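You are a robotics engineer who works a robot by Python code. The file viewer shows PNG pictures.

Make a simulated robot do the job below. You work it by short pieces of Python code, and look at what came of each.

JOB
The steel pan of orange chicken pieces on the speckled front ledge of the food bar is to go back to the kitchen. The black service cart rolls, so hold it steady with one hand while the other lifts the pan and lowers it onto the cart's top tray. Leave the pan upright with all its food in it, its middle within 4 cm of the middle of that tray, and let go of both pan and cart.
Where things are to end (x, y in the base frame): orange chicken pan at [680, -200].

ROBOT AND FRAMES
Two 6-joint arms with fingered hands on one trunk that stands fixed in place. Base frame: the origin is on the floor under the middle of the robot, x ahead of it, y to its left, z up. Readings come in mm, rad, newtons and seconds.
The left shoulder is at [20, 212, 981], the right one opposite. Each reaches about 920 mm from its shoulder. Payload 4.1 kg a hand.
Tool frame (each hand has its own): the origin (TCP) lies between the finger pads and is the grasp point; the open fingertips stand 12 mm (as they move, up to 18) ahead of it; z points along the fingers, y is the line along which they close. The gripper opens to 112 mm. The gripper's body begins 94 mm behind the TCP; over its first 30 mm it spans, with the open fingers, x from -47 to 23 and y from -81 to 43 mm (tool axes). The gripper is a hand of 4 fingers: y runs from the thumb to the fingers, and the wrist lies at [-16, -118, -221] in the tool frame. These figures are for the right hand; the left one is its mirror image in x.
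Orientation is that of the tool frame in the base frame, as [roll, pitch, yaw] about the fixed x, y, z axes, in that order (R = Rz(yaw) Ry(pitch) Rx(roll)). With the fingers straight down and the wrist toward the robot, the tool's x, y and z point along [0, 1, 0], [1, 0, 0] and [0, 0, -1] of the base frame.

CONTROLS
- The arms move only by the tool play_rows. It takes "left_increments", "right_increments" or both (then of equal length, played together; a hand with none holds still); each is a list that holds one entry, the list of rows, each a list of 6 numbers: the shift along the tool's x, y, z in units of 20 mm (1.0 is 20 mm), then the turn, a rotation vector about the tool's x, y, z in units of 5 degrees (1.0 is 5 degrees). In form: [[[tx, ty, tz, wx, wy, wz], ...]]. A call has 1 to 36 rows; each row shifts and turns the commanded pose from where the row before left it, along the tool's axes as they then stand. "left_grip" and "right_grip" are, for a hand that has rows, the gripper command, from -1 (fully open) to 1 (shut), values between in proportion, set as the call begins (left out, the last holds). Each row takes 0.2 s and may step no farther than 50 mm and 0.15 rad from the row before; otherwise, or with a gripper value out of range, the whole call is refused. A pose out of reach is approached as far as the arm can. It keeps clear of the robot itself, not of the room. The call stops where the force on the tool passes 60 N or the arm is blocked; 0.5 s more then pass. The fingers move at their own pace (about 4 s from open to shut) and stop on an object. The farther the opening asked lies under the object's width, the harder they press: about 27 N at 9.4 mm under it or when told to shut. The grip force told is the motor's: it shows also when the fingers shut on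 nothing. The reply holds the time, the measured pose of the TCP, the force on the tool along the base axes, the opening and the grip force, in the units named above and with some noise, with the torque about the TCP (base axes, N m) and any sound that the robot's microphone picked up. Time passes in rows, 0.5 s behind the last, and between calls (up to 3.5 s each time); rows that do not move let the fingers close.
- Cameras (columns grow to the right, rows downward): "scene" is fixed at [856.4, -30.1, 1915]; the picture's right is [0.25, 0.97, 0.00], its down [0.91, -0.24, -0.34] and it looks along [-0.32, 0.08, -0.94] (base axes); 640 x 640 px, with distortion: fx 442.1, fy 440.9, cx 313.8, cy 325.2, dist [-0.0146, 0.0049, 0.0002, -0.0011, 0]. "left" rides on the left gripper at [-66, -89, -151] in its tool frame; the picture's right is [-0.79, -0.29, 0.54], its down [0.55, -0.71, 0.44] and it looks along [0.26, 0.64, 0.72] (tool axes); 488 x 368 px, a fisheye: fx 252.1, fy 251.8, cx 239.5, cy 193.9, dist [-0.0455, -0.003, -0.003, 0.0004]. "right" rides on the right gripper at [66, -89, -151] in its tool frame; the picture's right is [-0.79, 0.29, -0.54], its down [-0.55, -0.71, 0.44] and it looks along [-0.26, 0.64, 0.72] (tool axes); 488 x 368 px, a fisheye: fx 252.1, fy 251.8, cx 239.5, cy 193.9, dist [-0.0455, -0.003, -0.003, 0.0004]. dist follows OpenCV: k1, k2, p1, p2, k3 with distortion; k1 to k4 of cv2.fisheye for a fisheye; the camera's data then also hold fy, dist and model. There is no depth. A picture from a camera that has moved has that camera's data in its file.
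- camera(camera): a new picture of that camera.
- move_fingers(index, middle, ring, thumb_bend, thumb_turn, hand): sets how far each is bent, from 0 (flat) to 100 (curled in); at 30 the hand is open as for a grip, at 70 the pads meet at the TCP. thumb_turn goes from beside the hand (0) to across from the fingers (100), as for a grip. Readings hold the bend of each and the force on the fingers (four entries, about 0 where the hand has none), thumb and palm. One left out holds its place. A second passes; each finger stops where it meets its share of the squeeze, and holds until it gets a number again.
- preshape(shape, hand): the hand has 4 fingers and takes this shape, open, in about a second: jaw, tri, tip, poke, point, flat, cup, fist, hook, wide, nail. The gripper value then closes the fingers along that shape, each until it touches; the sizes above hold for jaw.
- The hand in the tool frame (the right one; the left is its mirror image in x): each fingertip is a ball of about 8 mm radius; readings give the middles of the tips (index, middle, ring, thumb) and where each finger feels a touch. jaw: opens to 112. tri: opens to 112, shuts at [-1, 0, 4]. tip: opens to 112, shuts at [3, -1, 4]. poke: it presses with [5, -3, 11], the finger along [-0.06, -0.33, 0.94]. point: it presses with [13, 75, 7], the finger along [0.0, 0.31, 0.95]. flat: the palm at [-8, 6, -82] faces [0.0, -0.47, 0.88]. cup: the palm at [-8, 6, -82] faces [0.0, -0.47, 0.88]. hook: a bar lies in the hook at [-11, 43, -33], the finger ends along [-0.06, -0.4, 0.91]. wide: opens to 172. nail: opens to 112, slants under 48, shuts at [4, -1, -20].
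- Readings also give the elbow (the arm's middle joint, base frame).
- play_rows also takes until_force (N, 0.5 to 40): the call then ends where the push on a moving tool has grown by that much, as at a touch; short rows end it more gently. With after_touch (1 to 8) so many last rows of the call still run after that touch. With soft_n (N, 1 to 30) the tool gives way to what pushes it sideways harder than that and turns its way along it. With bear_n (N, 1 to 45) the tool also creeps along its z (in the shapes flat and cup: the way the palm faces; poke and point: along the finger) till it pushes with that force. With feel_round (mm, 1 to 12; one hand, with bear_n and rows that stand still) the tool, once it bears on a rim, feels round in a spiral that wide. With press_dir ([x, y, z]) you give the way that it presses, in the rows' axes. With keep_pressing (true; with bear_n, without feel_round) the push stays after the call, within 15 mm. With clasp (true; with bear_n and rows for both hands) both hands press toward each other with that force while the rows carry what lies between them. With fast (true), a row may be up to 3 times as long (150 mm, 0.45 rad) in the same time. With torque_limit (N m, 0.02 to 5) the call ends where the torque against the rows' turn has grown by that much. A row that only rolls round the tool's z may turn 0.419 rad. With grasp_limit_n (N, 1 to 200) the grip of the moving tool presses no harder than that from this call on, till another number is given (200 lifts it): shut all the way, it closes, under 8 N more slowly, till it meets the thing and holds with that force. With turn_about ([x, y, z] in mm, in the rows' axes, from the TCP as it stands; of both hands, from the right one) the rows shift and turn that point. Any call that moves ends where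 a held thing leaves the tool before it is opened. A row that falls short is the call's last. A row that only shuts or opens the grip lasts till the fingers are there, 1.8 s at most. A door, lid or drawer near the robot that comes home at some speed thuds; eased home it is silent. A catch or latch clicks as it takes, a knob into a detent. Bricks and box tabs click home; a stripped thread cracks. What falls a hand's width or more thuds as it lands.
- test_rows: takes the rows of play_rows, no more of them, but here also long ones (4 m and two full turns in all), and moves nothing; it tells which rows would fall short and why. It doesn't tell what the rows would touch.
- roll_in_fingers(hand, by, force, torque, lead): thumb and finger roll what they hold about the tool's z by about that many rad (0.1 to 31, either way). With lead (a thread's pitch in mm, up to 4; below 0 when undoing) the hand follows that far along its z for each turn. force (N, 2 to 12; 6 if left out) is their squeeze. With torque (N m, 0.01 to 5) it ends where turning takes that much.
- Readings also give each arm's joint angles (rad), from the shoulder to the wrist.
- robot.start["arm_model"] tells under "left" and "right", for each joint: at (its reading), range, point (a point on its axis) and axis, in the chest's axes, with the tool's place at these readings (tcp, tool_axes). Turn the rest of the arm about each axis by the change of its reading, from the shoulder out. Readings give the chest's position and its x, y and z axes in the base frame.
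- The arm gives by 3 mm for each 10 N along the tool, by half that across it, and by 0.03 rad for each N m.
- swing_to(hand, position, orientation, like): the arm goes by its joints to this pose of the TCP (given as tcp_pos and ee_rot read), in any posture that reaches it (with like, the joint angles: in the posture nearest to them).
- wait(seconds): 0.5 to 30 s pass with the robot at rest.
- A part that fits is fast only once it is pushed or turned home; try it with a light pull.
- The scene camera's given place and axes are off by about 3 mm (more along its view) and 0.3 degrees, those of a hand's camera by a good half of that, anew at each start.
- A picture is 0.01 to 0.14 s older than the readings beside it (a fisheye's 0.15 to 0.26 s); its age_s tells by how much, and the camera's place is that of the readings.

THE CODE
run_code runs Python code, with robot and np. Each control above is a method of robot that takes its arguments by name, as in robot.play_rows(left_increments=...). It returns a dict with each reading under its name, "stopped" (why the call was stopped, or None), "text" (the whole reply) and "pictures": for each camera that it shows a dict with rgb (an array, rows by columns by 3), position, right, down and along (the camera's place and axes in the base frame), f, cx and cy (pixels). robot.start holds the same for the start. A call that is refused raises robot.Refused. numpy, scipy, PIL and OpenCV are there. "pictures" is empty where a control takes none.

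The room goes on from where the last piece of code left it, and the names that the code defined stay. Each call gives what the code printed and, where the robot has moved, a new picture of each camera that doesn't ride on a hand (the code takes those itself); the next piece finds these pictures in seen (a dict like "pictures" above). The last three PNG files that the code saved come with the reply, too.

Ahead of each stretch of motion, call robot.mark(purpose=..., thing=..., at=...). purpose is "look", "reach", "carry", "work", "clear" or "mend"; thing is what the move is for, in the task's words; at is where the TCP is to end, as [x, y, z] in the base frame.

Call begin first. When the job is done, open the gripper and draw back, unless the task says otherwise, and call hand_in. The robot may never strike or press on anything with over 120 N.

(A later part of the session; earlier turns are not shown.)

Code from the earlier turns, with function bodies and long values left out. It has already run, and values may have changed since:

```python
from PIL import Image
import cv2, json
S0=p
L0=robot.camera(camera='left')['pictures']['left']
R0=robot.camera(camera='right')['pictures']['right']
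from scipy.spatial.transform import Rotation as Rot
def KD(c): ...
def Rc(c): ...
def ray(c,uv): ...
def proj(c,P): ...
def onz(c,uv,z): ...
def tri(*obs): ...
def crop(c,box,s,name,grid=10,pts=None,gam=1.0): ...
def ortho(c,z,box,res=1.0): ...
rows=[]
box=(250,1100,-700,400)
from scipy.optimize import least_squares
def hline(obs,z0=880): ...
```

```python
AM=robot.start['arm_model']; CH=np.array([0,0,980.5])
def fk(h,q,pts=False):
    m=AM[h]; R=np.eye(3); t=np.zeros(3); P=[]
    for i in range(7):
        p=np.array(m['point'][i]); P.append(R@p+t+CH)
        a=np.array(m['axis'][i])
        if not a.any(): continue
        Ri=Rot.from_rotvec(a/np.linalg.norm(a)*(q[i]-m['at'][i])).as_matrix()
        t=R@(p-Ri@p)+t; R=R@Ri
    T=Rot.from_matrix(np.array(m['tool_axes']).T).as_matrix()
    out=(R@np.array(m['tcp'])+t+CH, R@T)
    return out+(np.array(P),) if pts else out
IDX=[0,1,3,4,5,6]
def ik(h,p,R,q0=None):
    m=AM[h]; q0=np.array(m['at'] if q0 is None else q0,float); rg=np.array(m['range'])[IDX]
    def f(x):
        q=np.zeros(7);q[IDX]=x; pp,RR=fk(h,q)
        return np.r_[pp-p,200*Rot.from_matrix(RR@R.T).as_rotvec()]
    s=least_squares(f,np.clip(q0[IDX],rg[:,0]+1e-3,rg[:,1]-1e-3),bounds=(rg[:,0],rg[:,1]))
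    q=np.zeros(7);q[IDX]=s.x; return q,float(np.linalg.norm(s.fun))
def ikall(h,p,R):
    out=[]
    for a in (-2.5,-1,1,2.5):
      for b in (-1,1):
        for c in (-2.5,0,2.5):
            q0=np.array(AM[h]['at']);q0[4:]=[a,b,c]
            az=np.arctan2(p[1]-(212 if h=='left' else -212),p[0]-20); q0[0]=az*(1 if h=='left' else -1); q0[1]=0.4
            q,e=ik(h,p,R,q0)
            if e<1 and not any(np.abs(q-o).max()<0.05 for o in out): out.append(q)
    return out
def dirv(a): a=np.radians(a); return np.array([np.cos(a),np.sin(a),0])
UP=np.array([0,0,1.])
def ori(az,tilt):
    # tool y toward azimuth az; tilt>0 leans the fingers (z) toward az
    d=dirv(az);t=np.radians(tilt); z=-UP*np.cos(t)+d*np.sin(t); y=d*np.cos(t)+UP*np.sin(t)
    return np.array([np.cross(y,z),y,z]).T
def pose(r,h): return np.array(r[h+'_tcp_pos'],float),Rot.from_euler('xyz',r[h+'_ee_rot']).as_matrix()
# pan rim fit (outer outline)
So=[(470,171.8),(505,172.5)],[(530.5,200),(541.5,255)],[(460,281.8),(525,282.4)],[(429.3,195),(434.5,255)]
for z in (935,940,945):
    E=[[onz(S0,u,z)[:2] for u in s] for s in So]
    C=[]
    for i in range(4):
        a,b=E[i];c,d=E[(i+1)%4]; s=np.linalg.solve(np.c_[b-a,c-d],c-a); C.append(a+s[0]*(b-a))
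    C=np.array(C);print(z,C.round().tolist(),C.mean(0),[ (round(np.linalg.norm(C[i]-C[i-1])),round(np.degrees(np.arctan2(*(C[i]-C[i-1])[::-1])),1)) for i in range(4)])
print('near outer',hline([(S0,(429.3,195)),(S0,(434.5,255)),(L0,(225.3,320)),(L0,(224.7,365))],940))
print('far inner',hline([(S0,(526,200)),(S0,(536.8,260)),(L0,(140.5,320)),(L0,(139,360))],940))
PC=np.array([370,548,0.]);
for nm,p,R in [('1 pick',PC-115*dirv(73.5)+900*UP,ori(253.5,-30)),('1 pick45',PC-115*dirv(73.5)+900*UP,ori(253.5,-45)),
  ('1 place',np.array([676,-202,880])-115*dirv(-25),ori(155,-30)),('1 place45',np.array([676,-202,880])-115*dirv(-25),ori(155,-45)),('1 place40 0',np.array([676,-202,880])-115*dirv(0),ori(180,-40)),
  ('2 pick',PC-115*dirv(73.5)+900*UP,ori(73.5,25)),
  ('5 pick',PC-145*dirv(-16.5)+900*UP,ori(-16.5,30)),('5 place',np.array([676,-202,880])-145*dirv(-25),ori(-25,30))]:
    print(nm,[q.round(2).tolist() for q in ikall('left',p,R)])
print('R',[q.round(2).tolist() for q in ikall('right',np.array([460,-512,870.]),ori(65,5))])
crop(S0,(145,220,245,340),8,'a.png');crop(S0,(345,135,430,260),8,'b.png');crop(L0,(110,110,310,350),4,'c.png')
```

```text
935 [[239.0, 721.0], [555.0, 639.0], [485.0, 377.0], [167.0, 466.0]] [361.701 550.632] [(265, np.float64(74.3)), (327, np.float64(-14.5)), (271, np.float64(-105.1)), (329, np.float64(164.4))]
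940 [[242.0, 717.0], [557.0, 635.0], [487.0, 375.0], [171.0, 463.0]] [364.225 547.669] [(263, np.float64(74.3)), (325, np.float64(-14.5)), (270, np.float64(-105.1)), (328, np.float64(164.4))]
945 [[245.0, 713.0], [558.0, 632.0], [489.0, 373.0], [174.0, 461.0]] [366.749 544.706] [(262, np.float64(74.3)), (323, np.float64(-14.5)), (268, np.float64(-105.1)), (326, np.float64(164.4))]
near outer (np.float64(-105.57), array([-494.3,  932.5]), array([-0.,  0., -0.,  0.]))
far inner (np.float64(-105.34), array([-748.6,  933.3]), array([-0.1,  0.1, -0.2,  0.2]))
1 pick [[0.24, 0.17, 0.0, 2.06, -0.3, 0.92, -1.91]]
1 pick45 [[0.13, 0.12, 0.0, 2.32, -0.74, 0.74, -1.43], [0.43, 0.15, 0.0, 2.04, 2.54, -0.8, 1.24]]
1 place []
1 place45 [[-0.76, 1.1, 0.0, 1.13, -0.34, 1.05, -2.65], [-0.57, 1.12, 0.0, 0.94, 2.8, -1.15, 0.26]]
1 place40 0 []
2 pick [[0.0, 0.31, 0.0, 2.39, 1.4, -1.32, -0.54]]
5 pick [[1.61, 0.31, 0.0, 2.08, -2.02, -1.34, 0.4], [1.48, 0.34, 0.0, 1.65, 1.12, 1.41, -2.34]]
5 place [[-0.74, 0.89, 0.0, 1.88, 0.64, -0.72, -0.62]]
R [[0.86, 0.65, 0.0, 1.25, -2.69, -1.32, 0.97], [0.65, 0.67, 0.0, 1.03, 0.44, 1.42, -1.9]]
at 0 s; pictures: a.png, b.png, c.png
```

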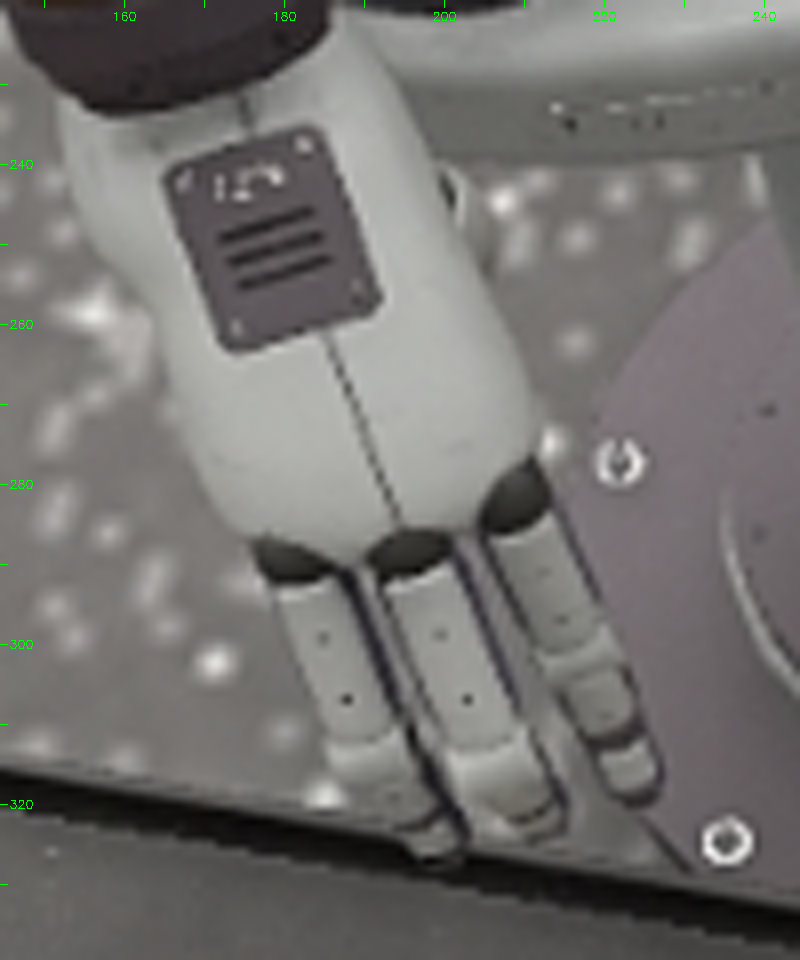

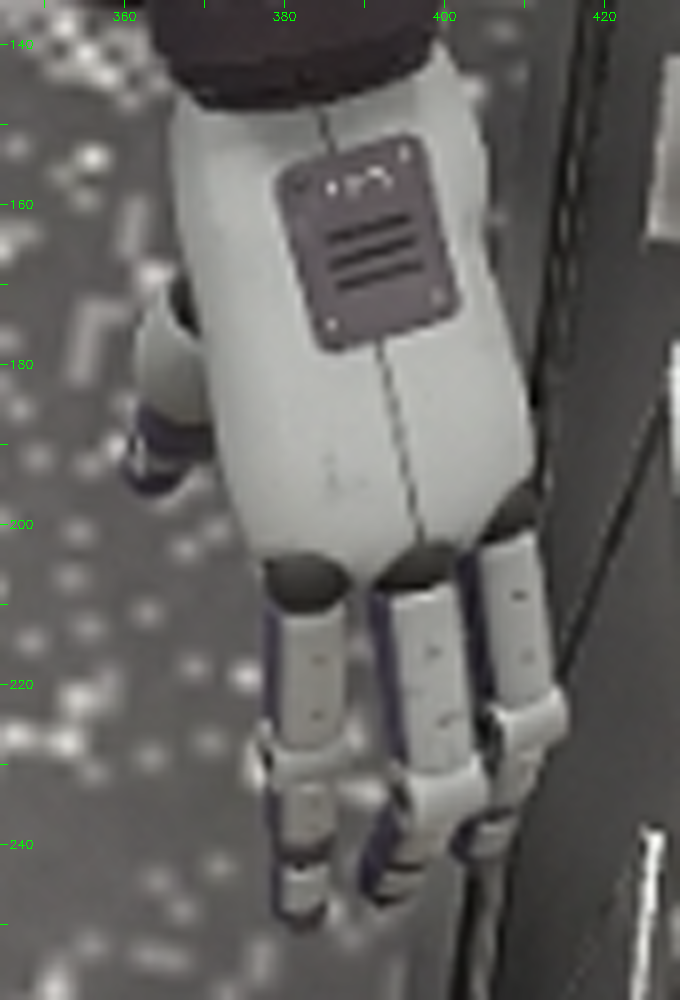

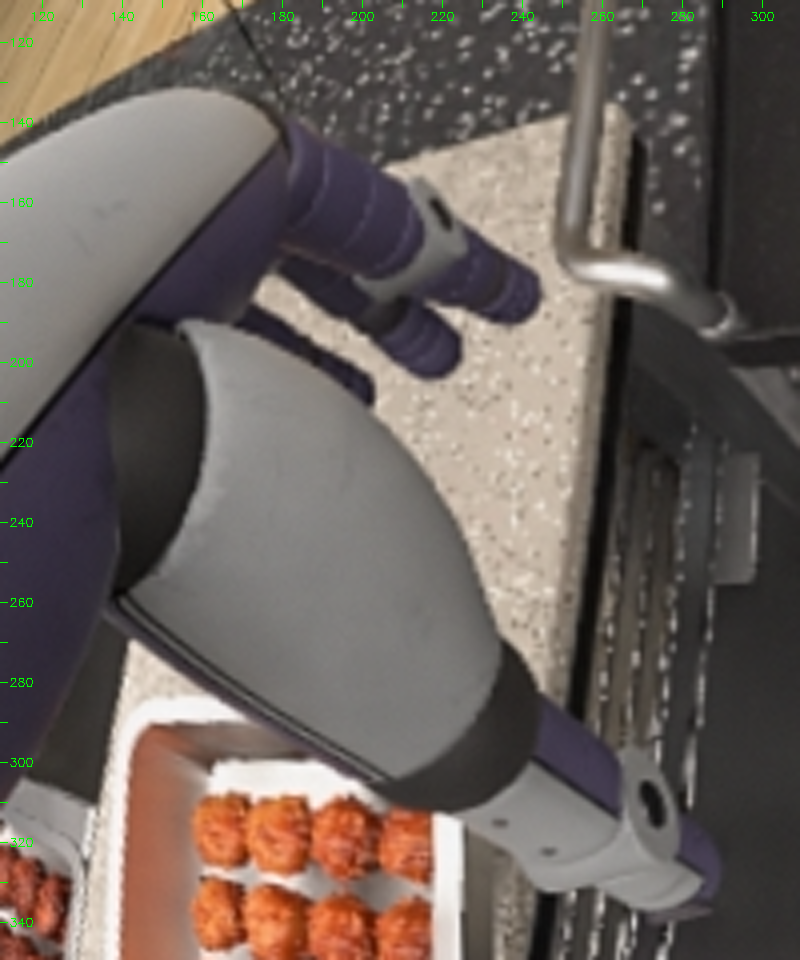

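```python
pL,RL=pose(robot.start,'left'); pR,RR=pose(robot.start,'right')
def toolx(c,uv,p,R,x):
    o,d=ray(c,uv); o=R.T@(o-p); d=R.T@d; return o+d*(x-o[0])/d[0]
tips=np.array(robot.start['left_fingertips'])
print(proj(L0,pL+tips@RL.T),proj(S0,pL+tips@RL.T))
tr=np.array(robot.start['right_fingertips']);print(proj(S0,pR+tr@RR.T))
for nm,a,b in [('MCP',(382.5,205),(178,155)),('PIP',(382.5,229),(212,169)),('DIP',(382,240),(229,178)),('tip',(382,246),(237,183)),('thIP',(367,183),(260,315)),('thtip',(364,192),(277,326))]:
    P,e=tri((S0,a),(L0,b)); print(nm,RL.T@(P-pL),e,toolx(L0,b,pL,RL,-13), toolx(L0,b,pL,RL,-2))
for nm,b in [('CMC',(145,222)),('thMCP',(222,288))]:
    print(nm,[toolx(L0,b,pL,RL,x) for x in (0,-5,-10)])
```

```text
[[236.659 182.27 ]
 [217.427 195.849]
 [195.209 207.215]
 [276.42  327.902]] [[382.207 248.973]
 [393.179 246.674]
 [404.47  241.717]
 [363.796 194.897]]
[[224.489 318.689]
 [212.461 322.836]
 [199.947 326.488]
 [200.952 262.595]]
MCP [-12.156  22.605 -83.901] [4.1, 4.1] [-13.     29.349 -78.177] [ -2.     54.07  -62.782]
PIP [-12.317  44.994 -41.314] [1.4, 1.4] [-13.    46.51 -39.54] [ -2.     74.836 -16.03 ]
DIP [-12.525  53.621 -15.719] [1.1, 1.1] [-13.     55.06  -13.923] [-2.    85.181 14.967]
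tip [-12.113  58.381  -0.622] [1.0, 1.0] [-13.     58.399  -0.265] [-2.    89.221 31.493]
thIP [ -4.663 -61.038 -38.359] [5.8, 5.8] [-13.    -62.101 -42.402] [ -2.    -56.586 -19.493]
thtip [ -2.273 -65.133  -7.359] [2.0, 2.0] [-13.    -68.403 -27.785] [ -2.    -64.212  -1.806]
CMC [array([  0.   , -19.447, -94.349]), array([ -5.   , -24.717, -98.718]), array([ -10.   ,  -29.988, -103.088])]
thMCP [array([  0.   , -41.545, -47.148]), array([ -5.   , -45.125, -55.127]), array([-10.   , -48.706, -63.107])]
at 0 s; pictures: none, as the robot has not moved
```

```python
print('glass top',tri((S0,(494,378)),(L0,(152,84))))
print('glass low',tri((S0,(494,417)),(R0,(86,47))))
for tilt in (25,30,35,40,45):
  s=''
  for az in (-10,-20,-30,-40):
    p=np.array([676,-202,878])-115*dirv(az)
    q,e=ik('left',p,ori(az+180,-tilt),[-0.76,1.1,0,1.13,-0.34,1.05,-2.65]); s+=' | az%d e%.0f q4 %.2f q7 %.2f'%(az,e,q[3],q[6])
  print(tilt,s)
for tilt in (30,40,50,60):
  for z in (895,1000):
    q,e=ik('left',PC-115*dirv(74.5)+z*UP,ori(254.5,-tilt),[0.13,0.12,0,2.32,-0.74,0.74,-1.43]);print(tilt,z,q.round(2),round(e,1))
# pan floor edges
print('floor far edge',hline([(S0,(512,215)),(S0,(521,272)),(L0,(162.3,303)),(L0,(159.5,328)),(L0,(158.5,349))],880))
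for z in (872,878): print(z,[onz(S0,u,z)@dirv(74.5) for u in [(512,215),(521,272),(437,197)]],[onz(S0,u,z)@dirv(-15.5) for u in [(445,194.4),(500,195.3)]],[onz(L0,u,z)@dirv(-15.5) for u in [(168,299.8),(185,299.6)]])
pcs=[(448,205.5),(465.5,206),(483.7,206),(502,206.5),(450,223),(467.8,223.5),(486,224),(505,224.5),(451.5,242.5),(470,242.5),(489,243),(508,243),(453.5,262),(472.5,262.5),(491.5,261.5),(510.5,261.5)]
PP=np.array([onz(S0,u,900) for u in pcs]);print(np.c_[PP@dirv(74.5),PP@dirv(-15.5)].round().T)
print('rim',[(onz(S0,u,937)@dirv(74.5)).round() for u in [(429.3,195),(435.5,195),(526,200),(531.5,200)]],[(onz(S0,u,937)@dirv(-15.5)).round() for u in [(470,171.8),(470,176.7),(500,276),(500,282.2)]])
# cart short rim
for z in (875,): print([onz(S0,u,z)@dirv(65) for u in [(93,322),(86,342)]], onz(S0,(92,343),856)@dirv(65))
crop(S0,(25,300,125,500),6,'a.png',gam=0.6)
crop(R0,(280,240,400,368),7,'b.png',gam=0.7)
```

```text
glass top (array([ 774. ,  302.6, 1188.3]), [1.5, 1.5])
glass low (array([826.7, 404.2, 889. ]), [2.8, 2.8])
25  | az-10 e28 q4 0.26 q7 -2.54 | az-20 e22 q4 0.27 q7 -2.73 | az-30 e18 q4 0.27 q7 -2.93 | az-40 e26 q4 0.54 q7 -3.00
30  | az-10 e16 q4 0.27 q7 -2.53 | az-20 e9 q4 0.27 q7 -2.72 | az-30 e5 q4 0.28 q7 -2.93 | az-40 e17 q4 0.66 q7 -3.00
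35  | az-10 e3 q4 0.27 q7 -2.51 | az-20 e0 q4 0.56 q7 -2.68 | az-30 e0 q4 0.70 q7 -2.87 | az-40 e10 q4 0.84 q7 -3.00
40  | az-10 e0 q4 0.71 q7 -2.43 | az-20 e0 q4 0.88 q7 -2.61 | az-30 e0 q4 0.96 q7 -2.81 | az-40 e4 q4 1.00 q7 -3.00
45  | az-10 e0 q4 0.95 q7 -2.34 | az-20 e0 q4 1.09 q7 -2.54 | az-30 e0 q4 1.15 q7 -2.76 | az-40 e0 q4 1.16 q7 -2.99
30 895 [ 0.24  0.18  0.    2.06 -0.3   0.9  -1.89] 0.0
30 1000 [ 0.14  0.07  0.    1.83 -0.25  1.25 -1.89] 0.0
40 895 [ 0.16  0.14  0.    2.24 -0.58  0.77 -1.58] 0.0
40 1000 [ 0.04  0.02  0.    2.   -0.44  1.13 -1.69] 0.0
50 895 [ 0.11  0.13  0.    2.4  -0.95  0.71 -1.2 ] 0.0
50 1000 [-0.04 -0.01  0.    2.16 -0.67  1.06 -1.45] 0.0
60 895 [ 0.09  0.15  0.    2.54 -1.32  0.75 -0.81] 0.0
60 1000 [-0.1  -0.02  0.    2.31 -0.91  1.03 -1.19] 0.0
floor far edge (np.float64(-106.25), array([-732.6,  885.4]), array([-0.9,  0.9, -2.1,  0.9,  1.2]))
872 [np.float64(736.7884543054624), np.float64(736.4817614833104), np.float64(533.4576607885348)] [np.float64(65.13386259362973), np.float64(65.07955105363769)] [np.float64(342.29242296926213), np.float64(343.2205982028652)]
878 [np.float64(733.6996866026418), np.float64(733.3947580728511), np.float64(531.5385812555146)] [np.float64(69.55282596460306), np.float64(69.49882685916519)] [np.float64(341.4237045184393), np.float64(342.33911840602576)]
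[[552. 600. 649. 699. 553. 600. 649. 699. 551. 600. 650. 700. 551. 600. 650. 699.]
 [122. 122. 121. 122. 177. 177. 178. 178. 236. 235. 236. 235. 293. 294. 290. 289.]]
rim [np.float64(493.0), np.float64(509.0), np.float64(747.0), np.float64(761.0)] [np.float64(39.0), np.float64(55.0), np.float64(350.0), np.float64(366.0)]
[np.float64(-278.3744619912451), np.float64(-277.2336969233301)] -272.6016862367677
at 0 s; pictures: a.png, b.png
```

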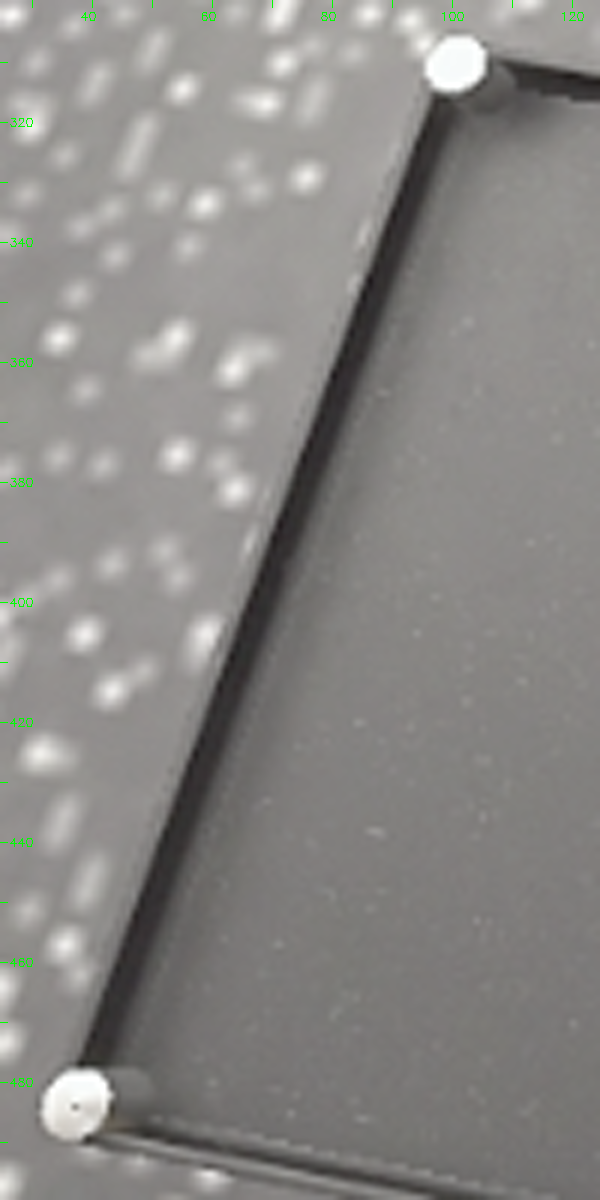

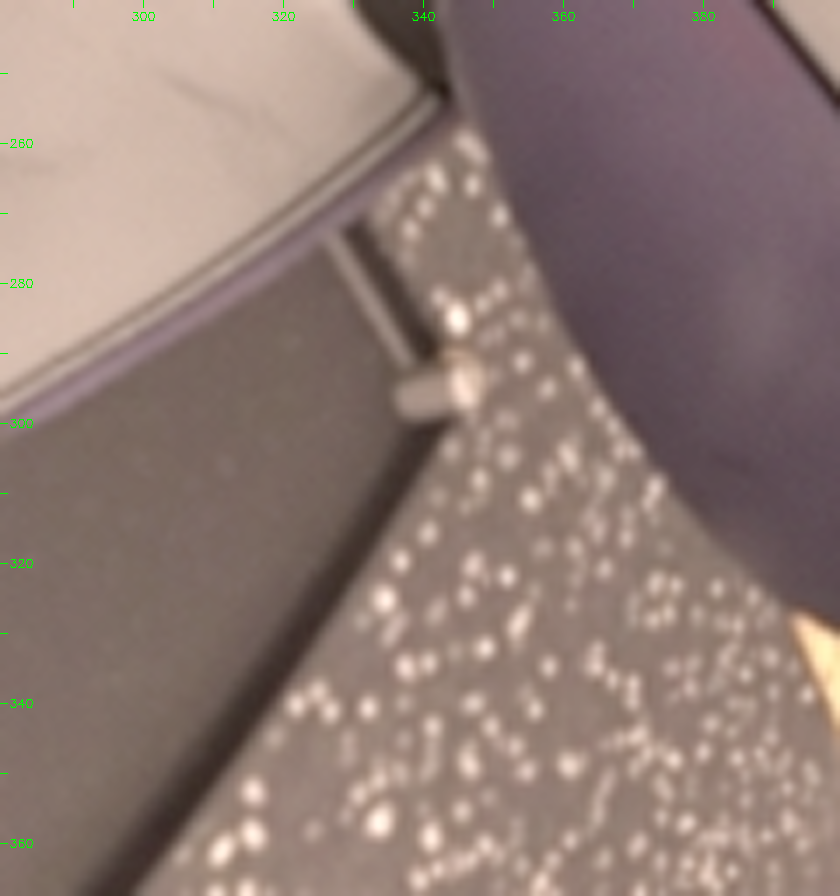

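```python
cn,ct=dirv(-25),dirv(65)
pn,pa=dirv(74.5),dirv(-15.5)
print('cart centre',np.array([674,-203,0])@cn,np.array([674,-203,0])@ct)
for t in (-100,-140,-180):
  for tilt in (0,5):
    q,e=ik('right',480*cn+t*ct+872*UP,ori(-25,tilt)); print(t,tilt,(480*cn+t*ct).round(),q.round(2),round(e,1))
from scipy.interpolate import CubicSpline
from scipy.spatial.transform import Slerp
CMD={'left':pose(robot.start,'left'),'right':pose(robot.start,'right')}
def ease(s): return s*s*(3-2*s)
def bez(P,s):
    P=[np.array(p,float) for p in P]
    while len(P)>1: P=[a*(1-s)+b*s for a,b in zip(P[:-1],P[1:])]
    return P[0]
def path(h,ctrl,R1,N,start=None,e=ease):
    p0,R0=start or CMD[h]; w=Rot.from_matrix(R0.T@R1).as_rotvec()
    return [(bez([p0]+list(ctrl),e(i/N)),R0@Rot.from_rotvec(w*e(i/N)).as_matrix()) for i in range(1,N+1)]
def rows(h,ps,start=None):
    p,R=start or CMD[h]; out=[]
    for p1,R1 in ps:
        out.append(np.r_[R.T@(p1-p)/20,np.degrees(Rot.from_matrix(R.T@R1).as_rotvec())/5].tolist()); p,R=p1,R1
    return [out]
def show(r,hs=('left','right')):
    print('t',r['time'],'stopped',r['stopped'])
    for l in r['text'].split('\n'):
        if any(l.startswith(h) for h in hs) or not l.startswith(('left','right','chest','time')): print(l)
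def play(left=None,right=None,**kw):
    global last
    a={}
    if left: a['left_increments']=rows('left',left)
    if right: a['right_increments']=rows('right',right)
    r=robot.play_rows(**a,**kw); last=r
    for h,ps in (('left',left),('right',right)):
        if ps: CMD[h]=pose(r,h) if r['stopped'] else ps[-1]
    return r
RG=ori(-25,0); rg=480*cn-160*ct+872*UP
LG=ori(254.5,-37); lg=517*pn+206*pa+897*UP
pr=path('right',[rg+220*UP,rg+70*UP],RG,22)
lpre=lg-25*pn+105*UP
pl=path('left',[lpre+110*UP-30*pn,lpre],LG,22)
for h,ps in (('left',pl),('right',pr)):
    q=AM[h]['at']
    for p,R in ps[2::3]+ps[-1:]:
        q,e=ik(h,p,R,q);print(h,p.round(),q.round(2),round(e,1),fk(h,q,True)[2][3].round())
    print(np.linalg.norm(np.array(rows(h,ps)[0])[:,3:],axis=1).max()*np.radians(5))
print(robot.test_rows(left_increments=rows('left',pl),right_increments=rows('right',pr))['text'])
```

```text
cart centre 696.642955596064 100.86422764479151
-100 0 [ 393. -293.    0.] [ 0.13  0.17  0.    2.57 -2.02  0.5   2.12] 26.3
-100 5 [ 393. -293.    0.] [ 0.39  0.14  0.    2.57 -2.74  0.39  2.59] 37.1
-140 0 [ 376. -330.    0.] [ 0.52  0.08  0.    2.57 -2.83  0.3   2.58] 23.3
-140 5 [ 376. -330.    0.] [ 0.51  0.08  0.    2.57 -2.86  0.34  2.61] 29.8
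-180 0 [ 359. -366.    0.] [ 0.61  0.04  0.    2.57 -2.86  0.27  2.54] 12.7
-180 5 [ 359. -366.    0.] [ 0.6   0.04  0.    2.57 -2.86  0.31  2.55] 23.4
left [ 402.  231. 1152.] [-0.54 -0.11  0.    1.92 -0.7   1.03  0.69] 0.0 [  16.  342. 1331.]
left [ 382.  273. 1138.] [-0.41 -0.15  0.    1.89 -0.53  1.03  0.22] 0.0 [   2.  348. 1329.]
left [ 359.  323. 1115.] [-0.24 -0.15  0.    1.83 -0.33  1.1  -0.39] 0.0 [   1.  344. 1330.]
left [ 341.  367. 1085.] [-0.09 -0.11  0.    1.81 -0.24  1.18 -0.93] 0.0 [  15.  341. 1332.]
left [ 332.  397. 1051.] [-0.02 -0.06  0.    1.86 -0.26  1.22 -1.33] 0.0 [  33.  340. 1332.]
left [ 329.  413. 1021.] [ 0.01 -0.02  0.    1.94 -0.33  1.2  -1.58] 0.0 [  47.  340. 1331.]
left [ 330.  419. 1003.] [ 0.02 -0.    0.    2.   -0.38  1.17 -1.69] 0.0 [  55.  340. 1330.]
left [ 330.  419. 1002.] [ 0.02 -0.    0.    2.   -0.38  1.16 -1.7 ] 0.0 [  56.  340. 1330.]
0.13583182398545557
right [ 463. -157. 1141.] [-0.58  0.09  0.    1.82 -0.73  0.93  0.77] 0.0 [  78. -302. 1339.]
right [ 439. -206. 1123.] [-0.51 -0.02  0.    1.96 -0.77  0.88  0.81] 0.0 [  44. -327. 1335.]
right [ 410. -263. 1094.] [-0.38 -0.14  0.    2.13 -0.83  0.8   0.86] 0.0 [   6. -345. 1330.]
right [ 387. -308. 1054.] [-0.22 -0.21  0.    2.3  -0.95  0.68  0.97] 0.0 [ -20. -348. 1327.]
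right [ 374. -336. 1008.] [-0.05 -0.21  0.    2.46 -1.19  0.54  1.2 ] 0.0 [ -23. -341. 1329.]
right [ 368. -346.  967.] [ 0.1  -0.17  0.    2.57 -1.53  0.44  1.53] 1.8 [  -6. -337. 1332.]
right [ 367. -348.  944.] [ 0.15 -0.11  0.    2.57 -1.6   0.44  1.63] 11.3 [  16. -340. 1332.]
right [ 367. -348.  942.] [ 0.15 -0.1   0.    2.57 -1.61  0.44  1.63] 11.9 [  18. -340. 1332.]
0.035393854811718264
right hand would fall short: row 19, 20, 22 (row 19: joint 3 at its end (1 is at the shoulder); short by 12.0 mm and 0.017 rad; another posture of the arm reaches the last pose)
left fingertips at the last pose, as now bent (base frame): [[306.0, 377.0, 960.0], [328.0, 370.0, 960.0], [350.0, 361.0, 963.0], [345.0, 470.0, 1038.0]]
right fingertips at the last pose, as now bent (base frame): [[430.0, -364.0, 938.0], [421.0, -385.0, 938.0], [411.0, -406.0, 942.0], [310.0, -321.0, 940.0]]
at 0 s; pictures: scene
```

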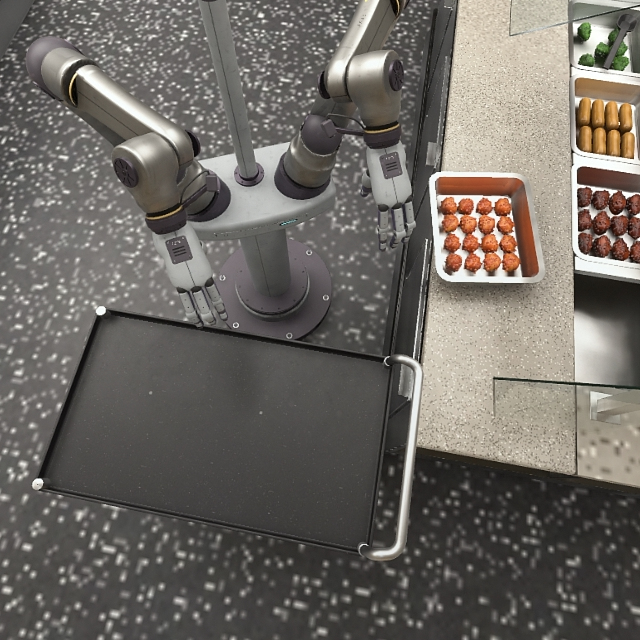

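```python
RG=ori(65,5); rg=615*cn-272*ct+872*UP
LG=ori(254.5,-37); lg=518*pn+204*pa+895*UP
lpre=lg-80*LG[:,2]-11*LG[:,1]
rpre=rg+55*UP
pr=path('right',[rpre+190*UP,rpre],RG,22)
pl=path('left',[lpre-150*LG[:,2],lpre],LG,22)
for h,ps in (('left',pl),('right',pr)):
    q=AM[h]['at']
    for p,R in ps[3::6]:
        q,e=ik(h,p,R,q);print(h,p.round(),q.round(2),round(e,1))
t=robot.test_rows(left_increments=rows('left',pl),right_increments=rows('right',pr))['text'];print(t)
if 'would fall short' not in t:
    robot.mark(purpose='reach',thing='black service cart rim (right hand) and orange chicken pan (left hand)',at=rg.round().tolist())
    r=play(pl,pr,left_grip=0.1,right_grip=0.15); show(r)
    R1r=r
    L1=robot.camera(camera='left')['pictures']['left'];R1=robot.camera(camera='right')['pictures']['right']
    crop(L1,(0,0,488,368),3,'a.png',grid=10);crop(R1,(0,0,488,368),3,'b.png',grid=10,gam=0.7)
```

```text
left [ 393.  232. 1144.] [-0.54 -0.13  0.    1.95 -0.67  1.02  0.61] 0.0
left [ 341.  302. 1086.] [-0.29 -0.17  0.    1.97 -0.34  1.05 -0.43] 0.0
left [ 320.  374. 1008.] [-0.06 -0.07  0.    2.05 -0.3   1.09 -1.33] 0.0
left [324. 407. 966.] [ 0.02  0.01  0.    2.13 -0.41  1.03 -1.64] 0.0
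right [ 469. -198. 1140.] [-0.46  0.06  0.    1.78 -0.58  0.87  0.45] 0.0
right [ 453. -387. 1091.] [ 0.19  0.1   0.    1.46  0.17  1.04 -0.88] 0.0
right [ 443. -494.  991.] [ 0.57  0.42  0.    1.11  0.43  1.42 -1.61] 0.0
right [ 442. -506.  927.] [ 0.63  0.56  0.    1.05  0.44  1.49 -1.84] 0.0
every row is in reach
left fingertips at the last pose, as now bent (base frame): [[301.0, 365.0, 924.0], [323.0, 358.0, 923.0], [344.0, 349.0, 927.0], [339.0, 458.0, 1002.0]]
right fingertips at the last pose, as now bent (base frame): [[459.0, -445.0, 929.0], [480.0, -453.0, 929.0], [501.0, -463.0, 933.0], [416.0, -564.0, 920.0]]
t 4.7 stopped None
left_tcp_pos: [326.2, 408.2, 965.8]
left_ee_rot: [-2.494, 0.003, -0.27]
left_wrist_force: [0.5, 0.7, 0.3]
left_wrist_torque: [0.03, -0.01, 0.05]
left_grip_width: 50.5
left_gripper_force: 0.0
left_shape: jaw
left_bend: [52.0, 52.0, 52.0, 51.0, 100.0]
left_finger forces: [0.0, 0.1, 0.1, 0.0, 0.0, 0.0]
left_fingertips: [[-8.7, 32.9, 4.3], [10.4, 33.0, 4.5], [31.0, 34.2, 0.1], [-0.9, -33.8, 3.4]]
left_joint angles: [0.023, 0.021, 0.0, 2.119, -0.414, 1.037, -1.646]
left_elbow: [64.2, 338.6, 1328.0]
right_tcp_pos: [443.9, -506.7, 927.1]
right_ee_rot: [3.058, 0.002, 2.704]
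right_wrist_force: [0.1, -0.6, -0.6]
right_wrist_torque: [0.03, -0.01, -0.02]
right_grip_width: 47.4
right_gripper_force: 0.0
right_shape: jaw
right_bend: [53.0, 53.0, 53.0, 54.0, 100.0]
right_finger forces: [0.0, 0.0, 0.0, 0.1, 0.1, 0.0]
right_fingertips: [[8.5, 31.4, 4.8], [-10.1, 31.6, 3.8], [-30.7, 31.6, 0.8], [-0.3, -32.6, 4.6]]
right_joint angles: [0.625, 0.564, 0.0, 1.045, 0.431, 1.487, -1.84]
right_elbow: [205.0, -440.0, 1212.2]
left joints allow a turn about the tool's z of: [2.269, -0.873]
right joints allow a turn about the tool's z of: [1.222, -0.698]
at 5 s; pictures: scene, a.png, b.png
```

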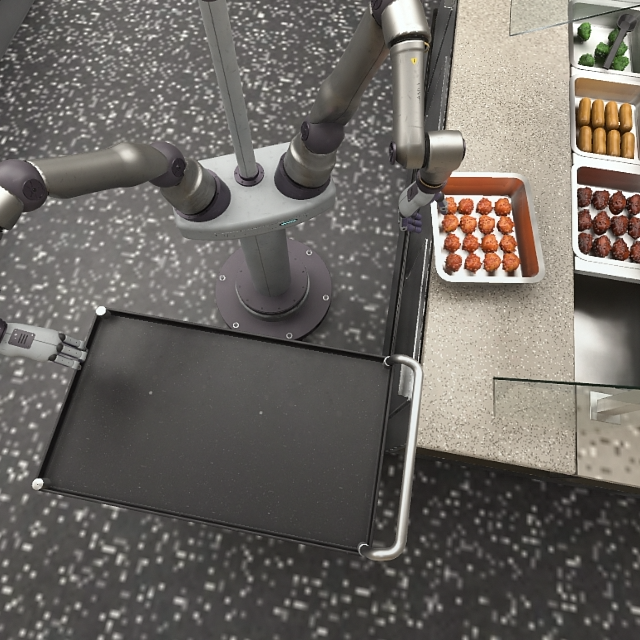

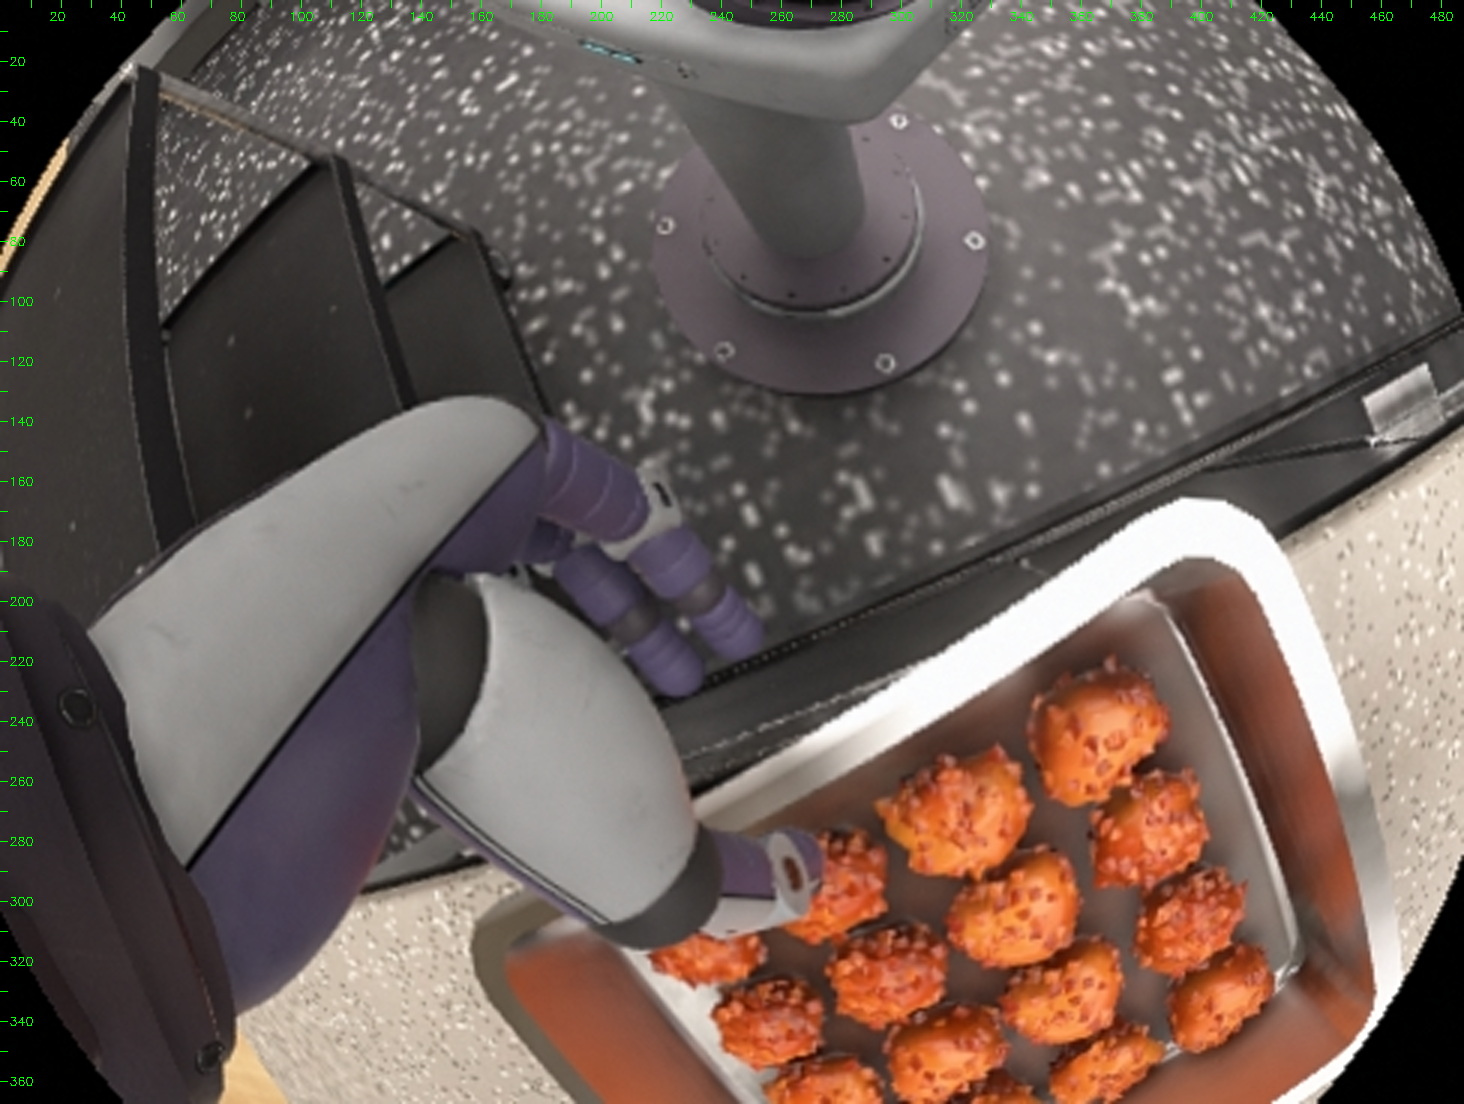

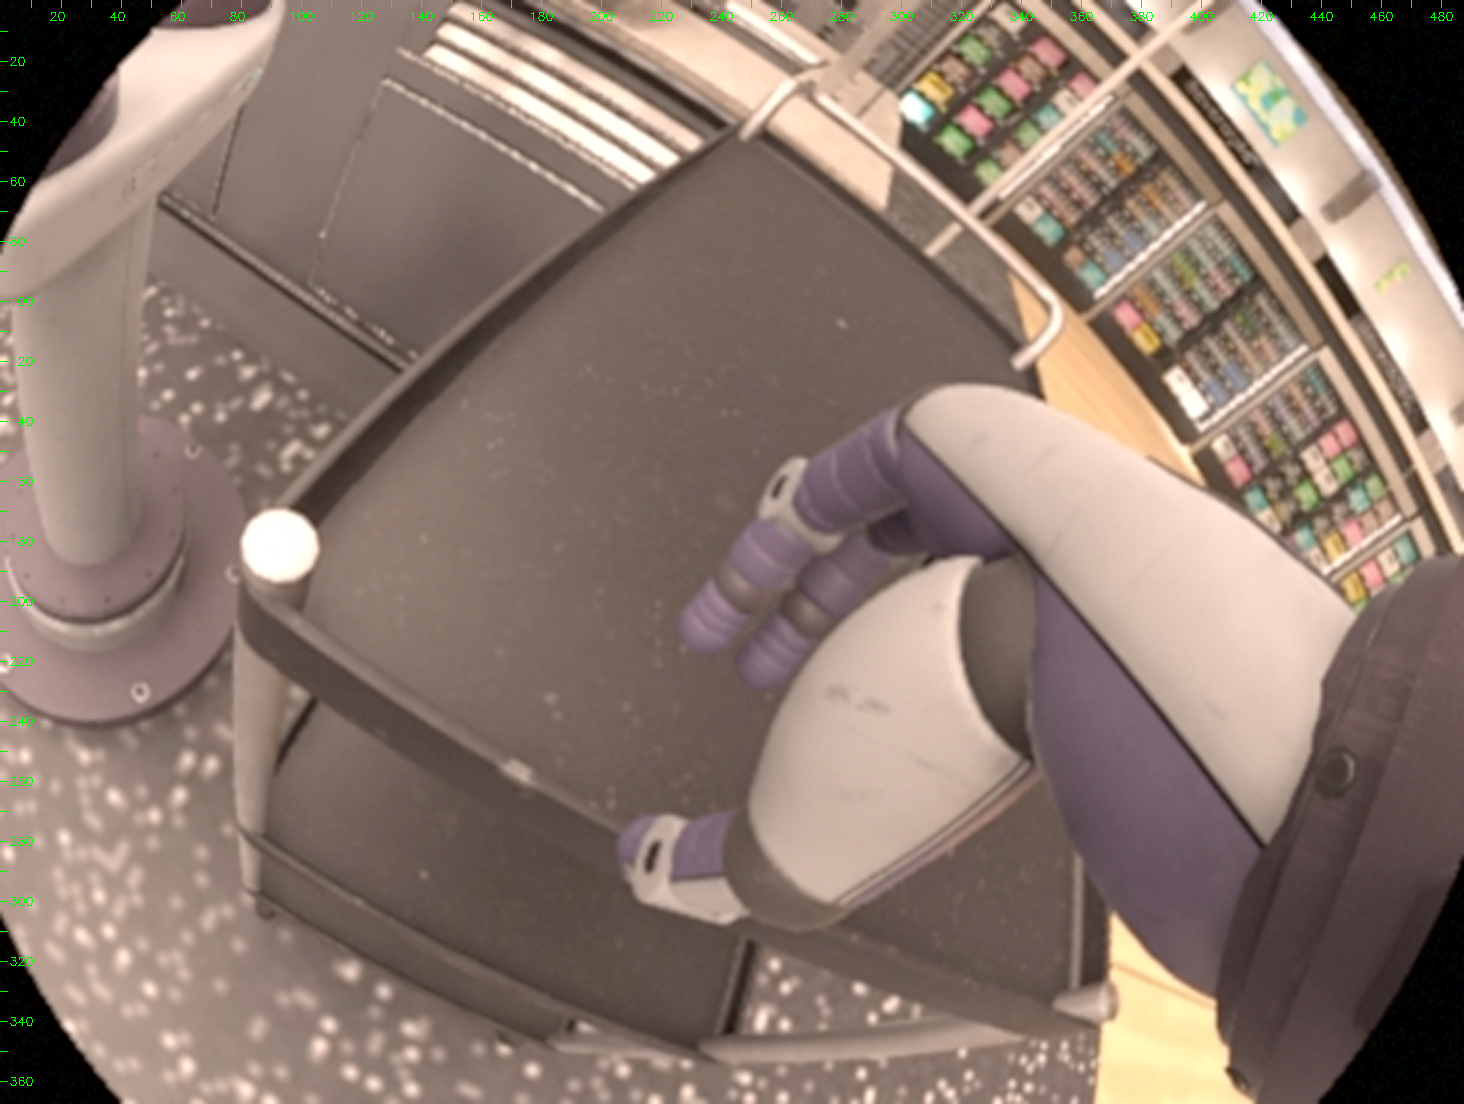

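```python
def cc(P): P=np.array(P);return np.array([P@cn,P@ct,P[2]]).round(1)
def pc(P): P=np.array(P);return np.array([P@pn,P@pa,P[2]]).round(1)
P,e=tri((S0,(100.6,310.2)),(R1,(93,181)));print('post',P,cc(P),e)
P,e=tri((S0,(37.3,483.5)),(R1,(369.5,333.5)),(R0,(345.5,294.5)));print('post far',P,cc(P),e)
P,e=tri((S0,(260.5,412.5)),(L0,(400,113)),(R0,(189,201.3)),(R1,(280.5,107.3)));print('dot',P,e)
print('rim inner top',hline([(R1,(130,224)),(R1,(195,269)),(R1,(320,324)),(S0,(85.5,342)),(S0,(50,441))],875))
for z in (868,872,876,880): print(z,[cc(onz(R1,u,z))[1] for u in [(130,225.5),(172,256.5),(320,325)]],cc(onz(R0,(320,340),z))[1],cc(onz(S0,(84.5,342),z))[1])
print('pan near outer',hline([(L1,(250,254.5)),(L1,(370,178.5)),(L0,(225.3,320)),(L0,(224.7,365))],940))
print('pan near inner',hline([(L1,(270,264.5)),(L1,(370,198.5)),(L0,(217.7,320)),(L0,(217.3,360))],940))
print('pan near outer S',hline([(L1,(250,254.5)),(L1,(370,178.5)),(S0,(429.3,195)),(S0,(434.5,255))],940))
print('ledge',hline([(L1,(130,296)),(L1,(475,144.5)),(L1,(440,170)),(S0,(423,350)),(S0,(450,70))],875))
for a,b in [((448,205.5),(365,244)),((450,223),(318,271)),((467.8,223.5),(338,302.5)),((470,242.5),(295,325)),((472.5,262.5),(256,341))]:
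    P,e=tri((S0,a),(L1,b));print(pc(P),e)
for a,b in [((195,343),(295,325)),((196,319),(256,341))]:
    P,e=tri((L0,a),(L1,b));print('L',pc(P),e)
def ortho2(c,z,A,B,ra,rb,res=0.5):
    a=np.arange(ra[0],ra[1],res);b=np.arange(rb[1],rb[0],-res)
    X,Y=np.meshgrid(a,b);P=X.reshape(-1,1)*A+Y.reshape(-1,1)*B+z*UP
    uv=proj(c,P).astype(np.float32).reshape(X.shape+(2,));im=cv2.remap(c['rgb'],uv[...,0],uv[...,1],cv2.INTER_CUBIC)
    for x in range((ra[0]//20+1)*20,ra[1],20):
        k=int((x-ra[0])/res);cv2.line(im,(k,0),(k,8),(0,255,0),1);cv2.putText(im,str(x),(k-12,20),0,0.4,(0,255,0),1)
    for y in range((rb[0]//20+1)*20,rb[1],20):
        k=int((rb[1]-y)/res);cv2.line(im,(0,k),(8,k),(0,255,0),1);cv2.putText(im,str(y),(10,k+4),0,0.4,(0,255,0),1)
    return im
Image.fromarray(np.hstack([ortho2(L1,937,pa,pn,(10,400),(470,780)),ortho2(S0,937,pa,pn,(10,400),(470,780))])).save('a.png')
crop(R1,(200,0,320,70),10,'b.png')
crop(seen['scene'],(380,160,480,260),9,'c.png')
```

```text
post [ 331.2 -447.2  882.5] [ 489.2 -265.3  882.5] [4.4, 4.4]
post far [ 710.2 -618.9  879.9] [ 905.2 -260.8  879.9] [4.8, 1.6, 5.2]
dot [ 676.2 -111.9  852.9] [3.7, 1.5, 3.9, 3.1]
rim inner top (np.float64(-114.36), array([283.8, 876.4]), array([ 1.8, -2.3,  0.5, -0.1,  0.2]))
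868 [np.float64(-272.7), np.float64(-276.3), np.float64(-271.6)] -274.6 -285.0
872 [np.float64(-274.7), np.float64(-278.2), np.float64(-273.6)] -271.2 -282.7
876 [np.float64(-276.7), np.float64(-280.1), np.float64(-275.7)] -267.7 -280.3
880 [np.float64(-278.7), np.float64(-282.1), np.float64(-277.7)] -264.3 -277.9
pan near outer (np.float64(73.75), array([496.8, 933.1]), array([ 0.2, -0.2, -0.4,  0.4]))
pan near inner (np.float64(75.02), array([509.3, 931.3]), array([-0.1,  0.1,  0.1, -0.1]))
pan near outer S (np.float64(74.12), array([496.5, 928.8]), array([ 0.6, -0.7,  0.5, -0.5]))
ledge (np.float64(65.21), array([542.2, 863.5]), array([ 1.9,  1. , -2. , -1.3,  0.3]))
[551.7 123.9 903.7] [0.7, 0.7]
[551.1 178.1 902.2] [0.7, 0.7]
[598.4 178.  900.1] [1.6, 1.6]
[600.1 233.7 897.3] [0.8, 0.8]
[602.3 290.2 892.8] [0.8, 0.8]
L [605.7 238.3 887. ] [0.7, 0.7]
L [606.2 295.1 885.4] [0.6, 0.6]
at 5 s; pictures: a.png, b.png, c.png
```

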